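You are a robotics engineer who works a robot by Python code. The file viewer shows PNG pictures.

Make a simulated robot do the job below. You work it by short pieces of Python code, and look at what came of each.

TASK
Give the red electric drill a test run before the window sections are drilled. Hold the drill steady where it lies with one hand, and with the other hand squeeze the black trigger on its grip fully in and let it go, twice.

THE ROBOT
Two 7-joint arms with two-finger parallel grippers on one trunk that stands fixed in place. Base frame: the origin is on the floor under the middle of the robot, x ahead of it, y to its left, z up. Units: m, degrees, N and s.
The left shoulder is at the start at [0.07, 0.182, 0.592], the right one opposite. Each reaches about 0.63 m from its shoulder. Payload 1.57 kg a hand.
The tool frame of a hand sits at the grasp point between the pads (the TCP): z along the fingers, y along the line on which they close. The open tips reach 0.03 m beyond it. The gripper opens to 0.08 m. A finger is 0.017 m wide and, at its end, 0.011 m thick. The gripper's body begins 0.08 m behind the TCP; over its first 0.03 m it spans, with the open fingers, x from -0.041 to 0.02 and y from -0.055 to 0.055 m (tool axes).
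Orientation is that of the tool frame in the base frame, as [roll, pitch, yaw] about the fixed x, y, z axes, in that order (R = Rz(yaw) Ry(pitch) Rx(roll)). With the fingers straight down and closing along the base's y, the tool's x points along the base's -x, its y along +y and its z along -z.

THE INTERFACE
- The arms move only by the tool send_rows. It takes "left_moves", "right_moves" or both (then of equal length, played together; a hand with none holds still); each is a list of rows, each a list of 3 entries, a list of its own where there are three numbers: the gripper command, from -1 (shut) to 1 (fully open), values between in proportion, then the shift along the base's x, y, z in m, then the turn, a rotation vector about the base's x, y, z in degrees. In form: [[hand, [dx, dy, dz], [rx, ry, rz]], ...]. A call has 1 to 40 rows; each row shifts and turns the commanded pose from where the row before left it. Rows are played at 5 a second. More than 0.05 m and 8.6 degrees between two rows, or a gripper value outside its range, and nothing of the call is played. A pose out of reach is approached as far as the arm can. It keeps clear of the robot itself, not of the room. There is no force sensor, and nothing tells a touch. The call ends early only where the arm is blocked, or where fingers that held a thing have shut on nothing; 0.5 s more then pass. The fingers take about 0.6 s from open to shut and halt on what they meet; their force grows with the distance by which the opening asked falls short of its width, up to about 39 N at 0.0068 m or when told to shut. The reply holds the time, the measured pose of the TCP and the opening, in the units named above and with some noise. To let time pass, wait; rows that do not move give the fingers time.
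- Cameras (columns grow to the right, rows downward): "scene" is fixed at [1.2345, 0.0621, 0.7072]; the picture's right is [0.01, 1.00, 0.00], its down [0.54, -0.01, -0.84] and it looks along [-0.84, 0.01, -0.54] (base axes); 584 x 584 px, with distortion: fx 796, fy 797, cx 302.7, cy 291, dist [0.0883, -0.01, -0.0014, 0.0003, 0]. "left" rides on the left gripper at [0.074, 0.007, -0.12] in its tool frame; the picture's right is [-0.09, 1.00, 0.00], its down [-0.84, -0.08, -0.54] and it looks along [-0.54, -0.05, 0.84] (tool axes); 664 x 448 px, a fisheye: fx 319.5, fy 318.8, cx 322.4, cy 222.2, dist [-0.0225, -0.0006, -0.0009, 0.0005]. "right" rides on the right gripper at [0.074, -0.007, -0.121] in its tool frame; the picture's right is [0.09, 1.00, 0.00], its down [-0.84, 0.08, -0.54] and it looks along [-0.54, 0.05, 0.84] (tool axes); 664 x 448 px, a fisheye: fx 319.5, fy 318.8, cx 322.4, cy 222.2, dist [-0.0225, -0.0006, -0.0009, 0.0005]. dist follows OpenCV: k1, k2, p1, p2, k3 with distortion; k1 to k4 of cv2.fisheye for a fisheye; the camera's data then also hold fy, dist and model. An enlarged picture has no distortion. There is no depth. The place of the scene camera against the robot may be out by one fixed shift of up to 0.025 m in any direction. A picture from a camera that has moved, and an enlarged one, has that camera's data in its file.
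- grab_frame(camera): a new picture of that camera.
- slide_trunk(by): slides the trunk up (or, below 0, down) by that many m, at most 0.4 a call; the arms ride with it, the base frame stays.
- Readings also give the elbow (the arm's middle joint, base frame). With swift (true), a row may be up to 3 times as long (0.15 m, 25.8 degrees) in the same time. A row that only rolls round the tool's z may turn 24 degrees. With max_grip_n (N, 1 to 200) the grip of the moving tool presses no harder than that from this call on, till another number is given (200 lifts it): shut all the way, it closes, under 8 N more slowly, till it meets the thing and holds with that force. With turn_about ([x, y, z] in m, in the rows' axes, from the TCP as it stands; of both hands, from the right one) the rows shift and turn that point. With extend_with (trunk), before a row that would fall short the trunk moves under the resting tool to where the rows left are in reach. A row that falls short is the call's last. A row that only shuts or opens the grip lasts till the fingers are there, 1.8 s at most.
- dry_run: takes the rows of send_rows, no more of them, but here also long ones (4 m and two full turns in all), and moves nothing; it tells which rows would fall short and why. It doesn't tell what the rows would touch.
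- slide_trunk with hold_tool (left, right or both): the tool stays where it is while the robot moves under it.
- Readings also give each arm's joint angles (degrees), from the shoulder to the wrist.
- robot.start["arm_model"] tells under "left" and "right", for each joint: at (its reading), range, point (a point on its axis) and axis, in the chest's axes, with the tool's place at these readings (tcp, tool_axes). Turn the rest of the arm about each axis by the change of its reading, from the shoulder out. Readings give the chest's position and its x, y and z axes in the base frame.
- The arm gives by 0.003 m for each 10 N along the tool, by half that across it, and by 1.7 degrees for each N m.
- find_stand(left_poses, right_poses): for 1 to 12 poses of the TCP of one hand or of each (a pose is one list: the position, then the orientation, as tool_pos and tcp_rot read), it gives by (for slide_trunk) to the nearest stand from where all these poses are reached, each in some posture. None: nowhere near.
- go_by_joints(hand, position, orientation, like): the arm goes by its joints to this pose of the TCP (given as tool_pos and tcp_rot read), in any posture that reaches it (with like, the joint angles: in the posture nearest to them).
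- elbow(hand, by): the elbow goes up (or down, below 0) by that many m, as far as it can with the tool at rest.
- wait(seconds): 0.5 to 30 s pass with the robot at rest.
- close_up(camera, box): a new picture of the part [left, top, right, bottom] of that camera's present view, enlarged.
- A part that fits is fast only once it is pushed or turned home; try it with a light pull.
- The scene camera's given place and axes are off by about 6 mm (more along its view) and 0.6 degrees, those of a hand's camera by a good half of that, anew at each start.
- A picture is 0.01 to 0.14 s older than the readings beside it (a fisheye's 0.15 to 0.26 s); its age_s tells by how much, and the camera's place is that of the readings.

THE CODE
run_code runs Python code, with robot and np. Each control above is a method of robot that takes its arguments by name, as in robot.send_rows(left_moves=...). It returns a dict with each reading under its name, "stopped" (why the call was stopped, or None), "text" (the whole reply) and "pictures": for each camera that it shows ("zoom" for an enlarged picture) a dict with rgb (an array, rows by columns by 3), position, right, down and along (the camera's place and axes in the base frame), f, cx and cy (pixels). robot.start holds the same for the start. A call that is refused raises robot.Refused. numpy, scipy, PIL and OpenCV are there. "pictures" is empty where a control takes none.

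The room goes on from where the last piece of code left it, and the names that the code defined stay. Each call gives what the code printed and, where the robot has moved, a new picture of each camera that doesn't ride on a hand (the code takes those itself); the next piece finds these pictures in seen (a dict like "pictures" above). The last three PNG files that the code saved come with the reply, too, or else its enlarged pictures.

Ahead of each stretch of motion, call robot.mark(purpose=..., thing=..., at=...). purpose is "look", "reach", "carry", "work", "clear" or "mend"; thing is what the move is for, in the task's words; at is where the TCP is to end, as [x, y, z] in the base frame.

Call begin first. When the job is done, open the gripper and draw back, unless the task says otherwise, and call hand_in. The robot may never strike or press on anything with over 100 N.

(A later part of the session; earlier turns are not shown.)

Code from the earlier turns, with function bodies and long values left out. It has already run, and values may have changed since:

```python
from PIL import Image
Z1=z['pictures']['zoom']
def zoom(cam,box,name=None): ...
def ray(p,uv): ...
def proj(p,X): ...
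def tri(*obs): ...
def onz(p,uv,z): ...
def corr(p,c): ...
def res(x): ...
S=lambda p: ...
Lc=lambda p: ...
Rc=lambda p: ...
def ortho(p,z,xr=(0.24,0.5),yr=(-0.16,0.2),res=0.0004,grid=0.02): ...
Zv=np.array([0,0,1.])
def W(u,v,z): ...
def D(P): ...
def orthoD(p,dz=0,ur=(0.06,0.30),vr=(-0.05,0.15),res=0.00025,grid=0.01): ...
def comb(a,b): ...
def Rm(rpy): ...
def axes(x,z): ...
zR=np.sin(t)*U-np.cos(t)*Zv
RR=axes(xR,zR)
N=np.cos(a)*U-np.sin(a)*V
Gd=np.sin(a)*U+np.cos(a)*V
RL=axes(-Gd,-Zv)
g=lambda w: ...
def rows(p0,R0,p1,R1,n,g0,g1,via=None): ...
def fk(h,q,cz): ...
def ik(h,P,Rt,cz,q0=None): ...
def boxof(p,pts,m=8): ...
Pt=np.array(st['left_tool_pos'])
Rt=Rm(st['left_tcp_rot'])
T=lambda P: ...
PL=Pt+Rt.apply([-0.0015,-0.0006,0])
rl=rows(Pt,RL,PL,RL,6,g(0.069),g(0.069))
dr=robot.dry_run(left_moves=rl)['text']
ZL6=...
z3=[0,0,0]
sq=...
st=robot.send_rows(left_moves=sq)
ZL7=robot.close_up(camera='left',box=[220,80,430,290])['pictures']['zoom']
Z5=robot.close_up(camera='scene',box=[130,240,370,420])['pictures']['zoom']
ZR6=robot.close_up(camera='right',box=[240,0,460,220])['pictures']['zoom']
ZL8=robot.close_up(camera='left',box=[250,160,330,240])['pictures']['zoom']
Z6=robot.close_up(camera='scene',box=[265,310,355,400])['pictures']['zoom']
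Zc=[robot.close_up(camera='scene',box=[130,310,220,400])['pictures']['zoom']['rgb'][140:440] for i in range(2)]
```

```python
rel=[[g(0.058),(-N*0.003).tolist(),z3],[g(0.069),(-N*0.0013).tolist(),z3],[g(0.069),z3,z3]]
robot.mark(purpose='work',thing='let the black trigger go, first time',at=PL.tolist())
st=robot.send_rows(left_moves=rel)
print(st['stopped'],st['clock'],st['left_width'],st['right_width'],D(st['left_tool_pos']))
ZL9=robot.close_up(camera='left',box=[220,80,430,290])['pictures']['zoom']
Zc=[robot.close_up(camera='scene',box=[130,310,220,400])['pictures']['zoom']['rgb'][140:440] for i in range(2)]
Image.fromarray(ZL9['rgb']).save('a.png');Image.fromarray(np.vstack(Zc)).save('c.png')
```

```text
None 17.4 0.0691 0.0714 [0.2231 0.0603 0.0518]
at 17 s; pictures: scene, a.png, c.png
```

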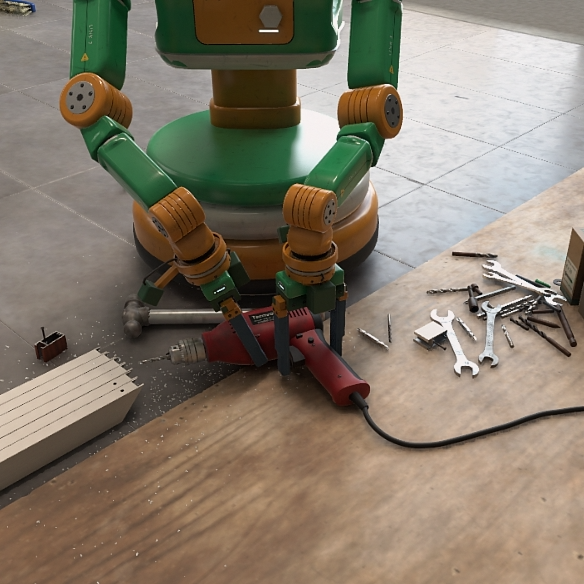

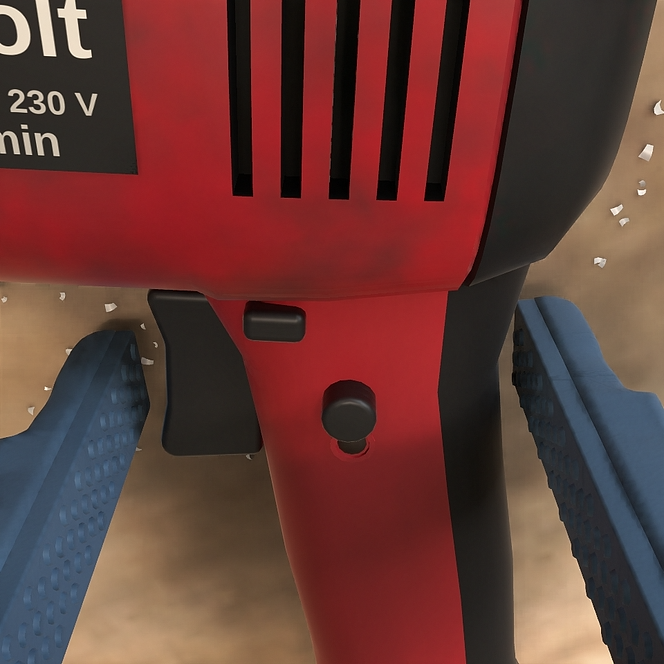

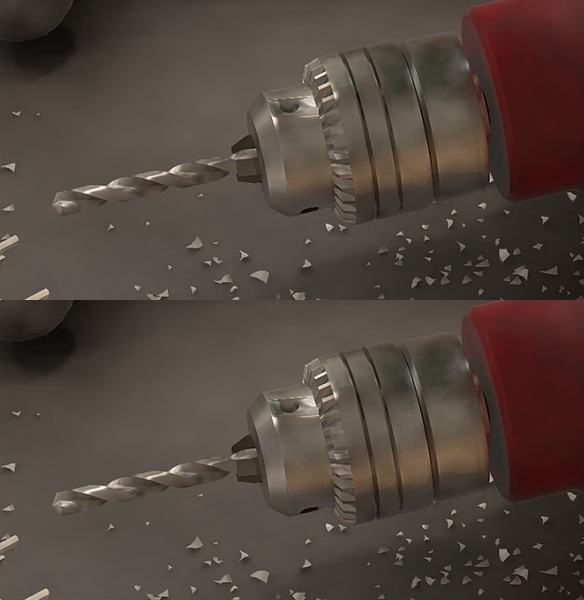

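```python
sq=[[g(0.064),(N*0.0006+Gd*0.001).tolist(),z3],[g(0.059),(N*0.0008).tolist(),z3],[g(0.054),(N*0.0017).tolist(),z3],[g(0.049),(N*0.0016).tolist(),z3],[-1,(N*0.0003).tolist(),z3],[-1,z3,z3],[-1,z3,z3],[-1,z3,z3]]
robot.mark(purpose='work',thing='squeeze the black trigger fully in, second time',at=(PL+N*0.004).tolist())
st=robot.send_rows(left_moves=sq)
print(st['stopped'],st['clock'],st['left_width'],st['right_width'],D(st['left_tool_pos']))
ZL10=robot.close_up(camera='left',box=[220,80,430,290])['pictures']['zoom']
Zc=[robot.close_up(camera='scene',box=[130,310,220,400])['pictures']['zoom']['rgb'][140:440] for i in range(2)]
Image.fromarray(ZL10['rgb']).save('a.png');Image.fromarray(np.vstack(Zc)).save('b.png')
if st['stopped'] is None and st['left_width']<0.0527:
    robot.mark(purpose='work',thing='let the black trigger go, second time',at=PL.tolist())
    st=robot.send_rows(left_moves=[[g(0.058),(-N*0.0025).tolist(),z3],[g(0.072),(-N*0.001).tolist(),z3],[g(0.072),z3,z3]])
    print(st['stopped'],st['clock'],st['left_width'],st['right_width'],D(st['left_tool_pos']))
    ZL11=robot.close_up(camera='left',box=[220,80,430,290])['pictures']['zoom'];Image.fromarray(ZL11['rgb']).save('c.png')
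```

```text
None 19.3 0.0521 0.0714 [0.2289 0.0614 0.0512]
None 20.5 0.0723 0.0714 [0.226  0.0609 0.0505]
at 21 s; pictures: scene, a.png, b.png, c.png
```

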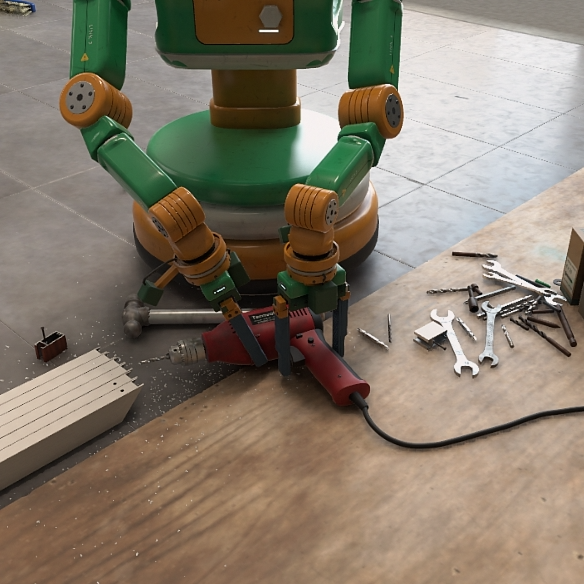

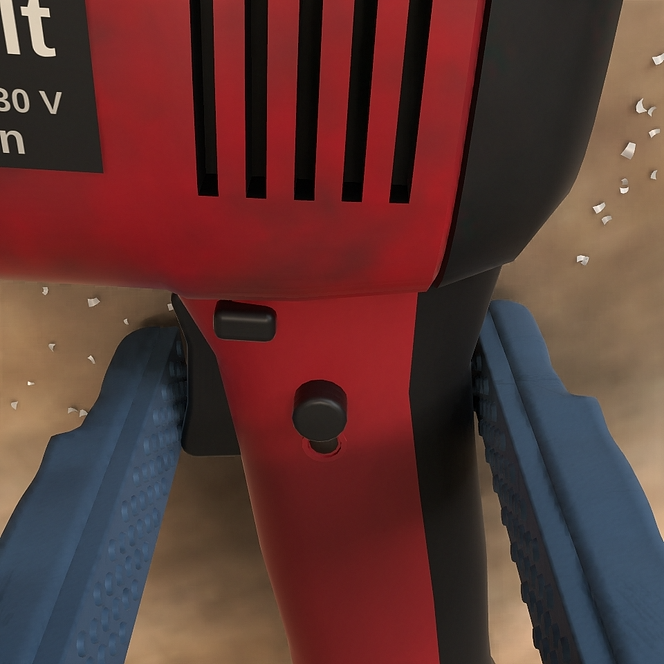

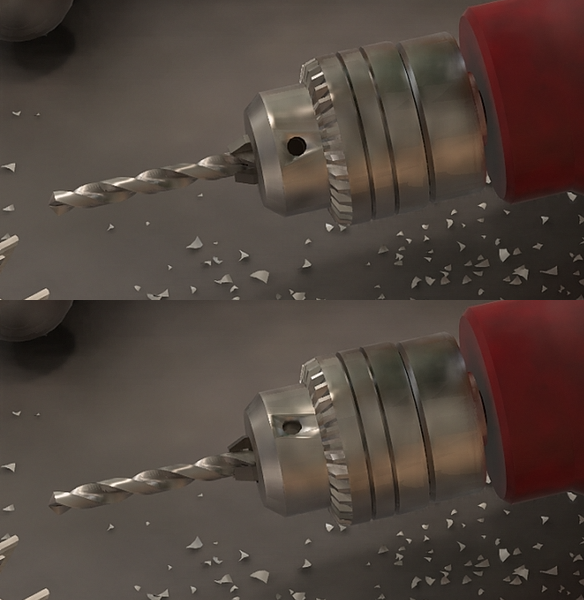

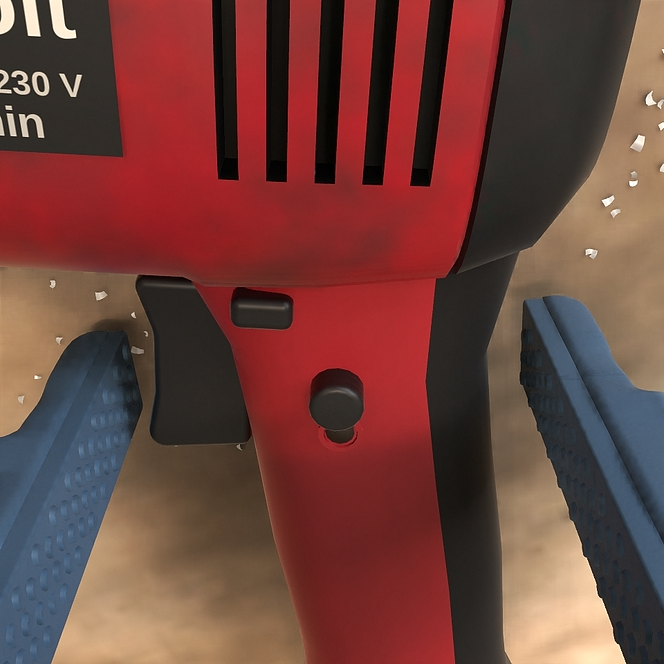

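```python
pl=np.array(st['left_tool_pos']);pr=np.array(st['right_tool_pos'])
el=pl+0.11*Zv; er=pr-0.13*zR
rl=[[1,z3,z3],[1,z3,z3]]+rows(pl,RL,el,RL,8,1,1);rr=[[1,z3,z3],[1,z3,z3]]+rows(pr,RR,er,RR,8,1,1)
dr=robot.dry_run(left_moves=rl,right_moves=rr)['text'];print(dr)
if 'every row' in dr:
    robot.mark(purpose='clear',thing='red electric drill',at=er.tolist())
    st=robot.send_rows(left_moves=rl,right_moves=rr);print(st['text'])
    Z7=zoom('scene',[120,240,400,460])
    Image.fromarray(np.hstack([Z1['rgb'],Z7['rgb']])).save('a.png')
    Zc=[robot.close_up(camera='scene',box=[130,310,220,400])['pictures']['zoom']['rgb'][140:440] for i in range(2)]
    Image.fromarray(np.vstack(Zc)).save('b.png')
```

```text
every row is in reach
clock: 23.2
left_tool_pos: [0.3746, 0.0866, 0.1603]
left_tcp_rot: [179.9, 0.0, -153.2]
left_width: 0.0798
left_joint angles: [32.4, 3.7, -30.7, 85.2, 19.9, -111.1, 59.2]
left_elbow: [0.2043, 0.1834, 0.3188]
right_tool_pos: [0.3555, -0.051, 0.174]
right_tcp_rot: [-180.0, 21.8, -71.5]
right_width: 0.0802
right_joint angles: [49.0, 27.0, -60.2, 86.1, 72.6, -83.5, -60.9]
right_elbow: [0.2314, -0.2628, 0.3683]
left joints allow a turn about the tool's z of: [260.0, -90.0]
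right joints allow a turn about the tool's z of: [260.0, -110.0]
trunk travel left (down, up): [-0.13, 0.81]
chest position: [-0.0005, 0.0003, 0.4928]
chest axes: [[1.0, 0.0, -0.0027], [0.0, 1.0, 0.0002], [0.0027, -0.0002, 1.0]]
{'position': array([1.2345, 0.0621, 0.7072]), 'right': array([0.0105, 0.9999, 0.    ]), 'down': array([ 0.5365, -0.0056, -0.8439]), 'along': array([-0.8438,  0.0089, -0.5365]), 'f': 1666.4, 'cx': 380.6, 'cy': 169.1, 'age_s': 0.065} (584, 584, 3)
at 23 s; pictures: scene, a.png, b.png
```

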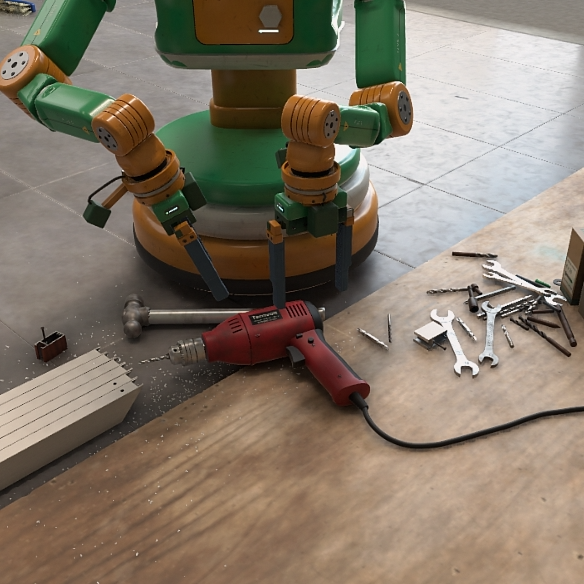

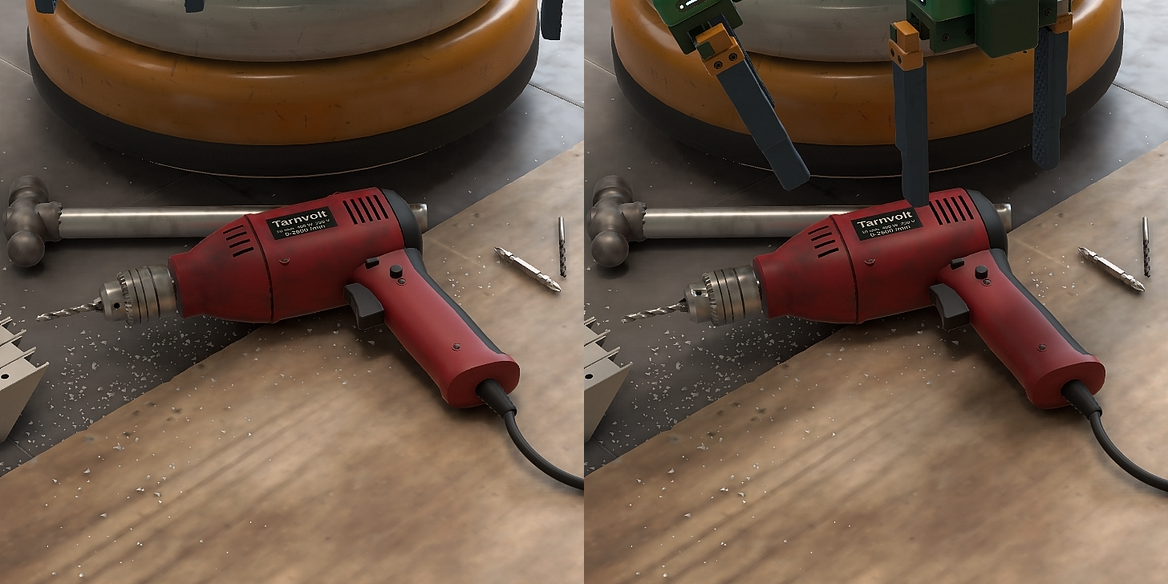

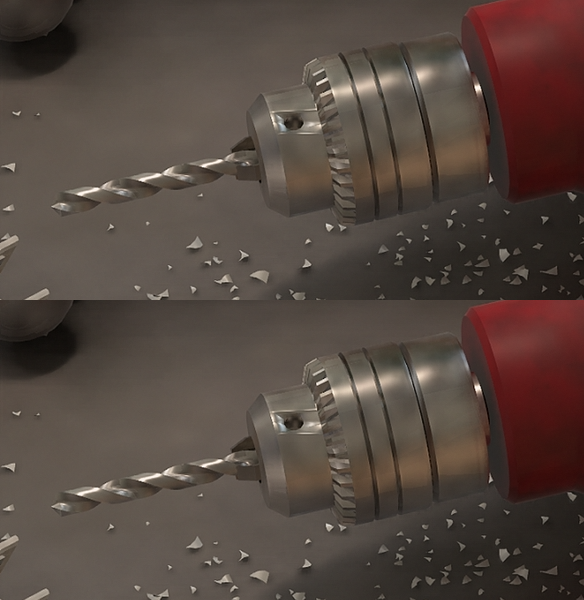

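Request:
hand_in()

```text
Handed in.
```

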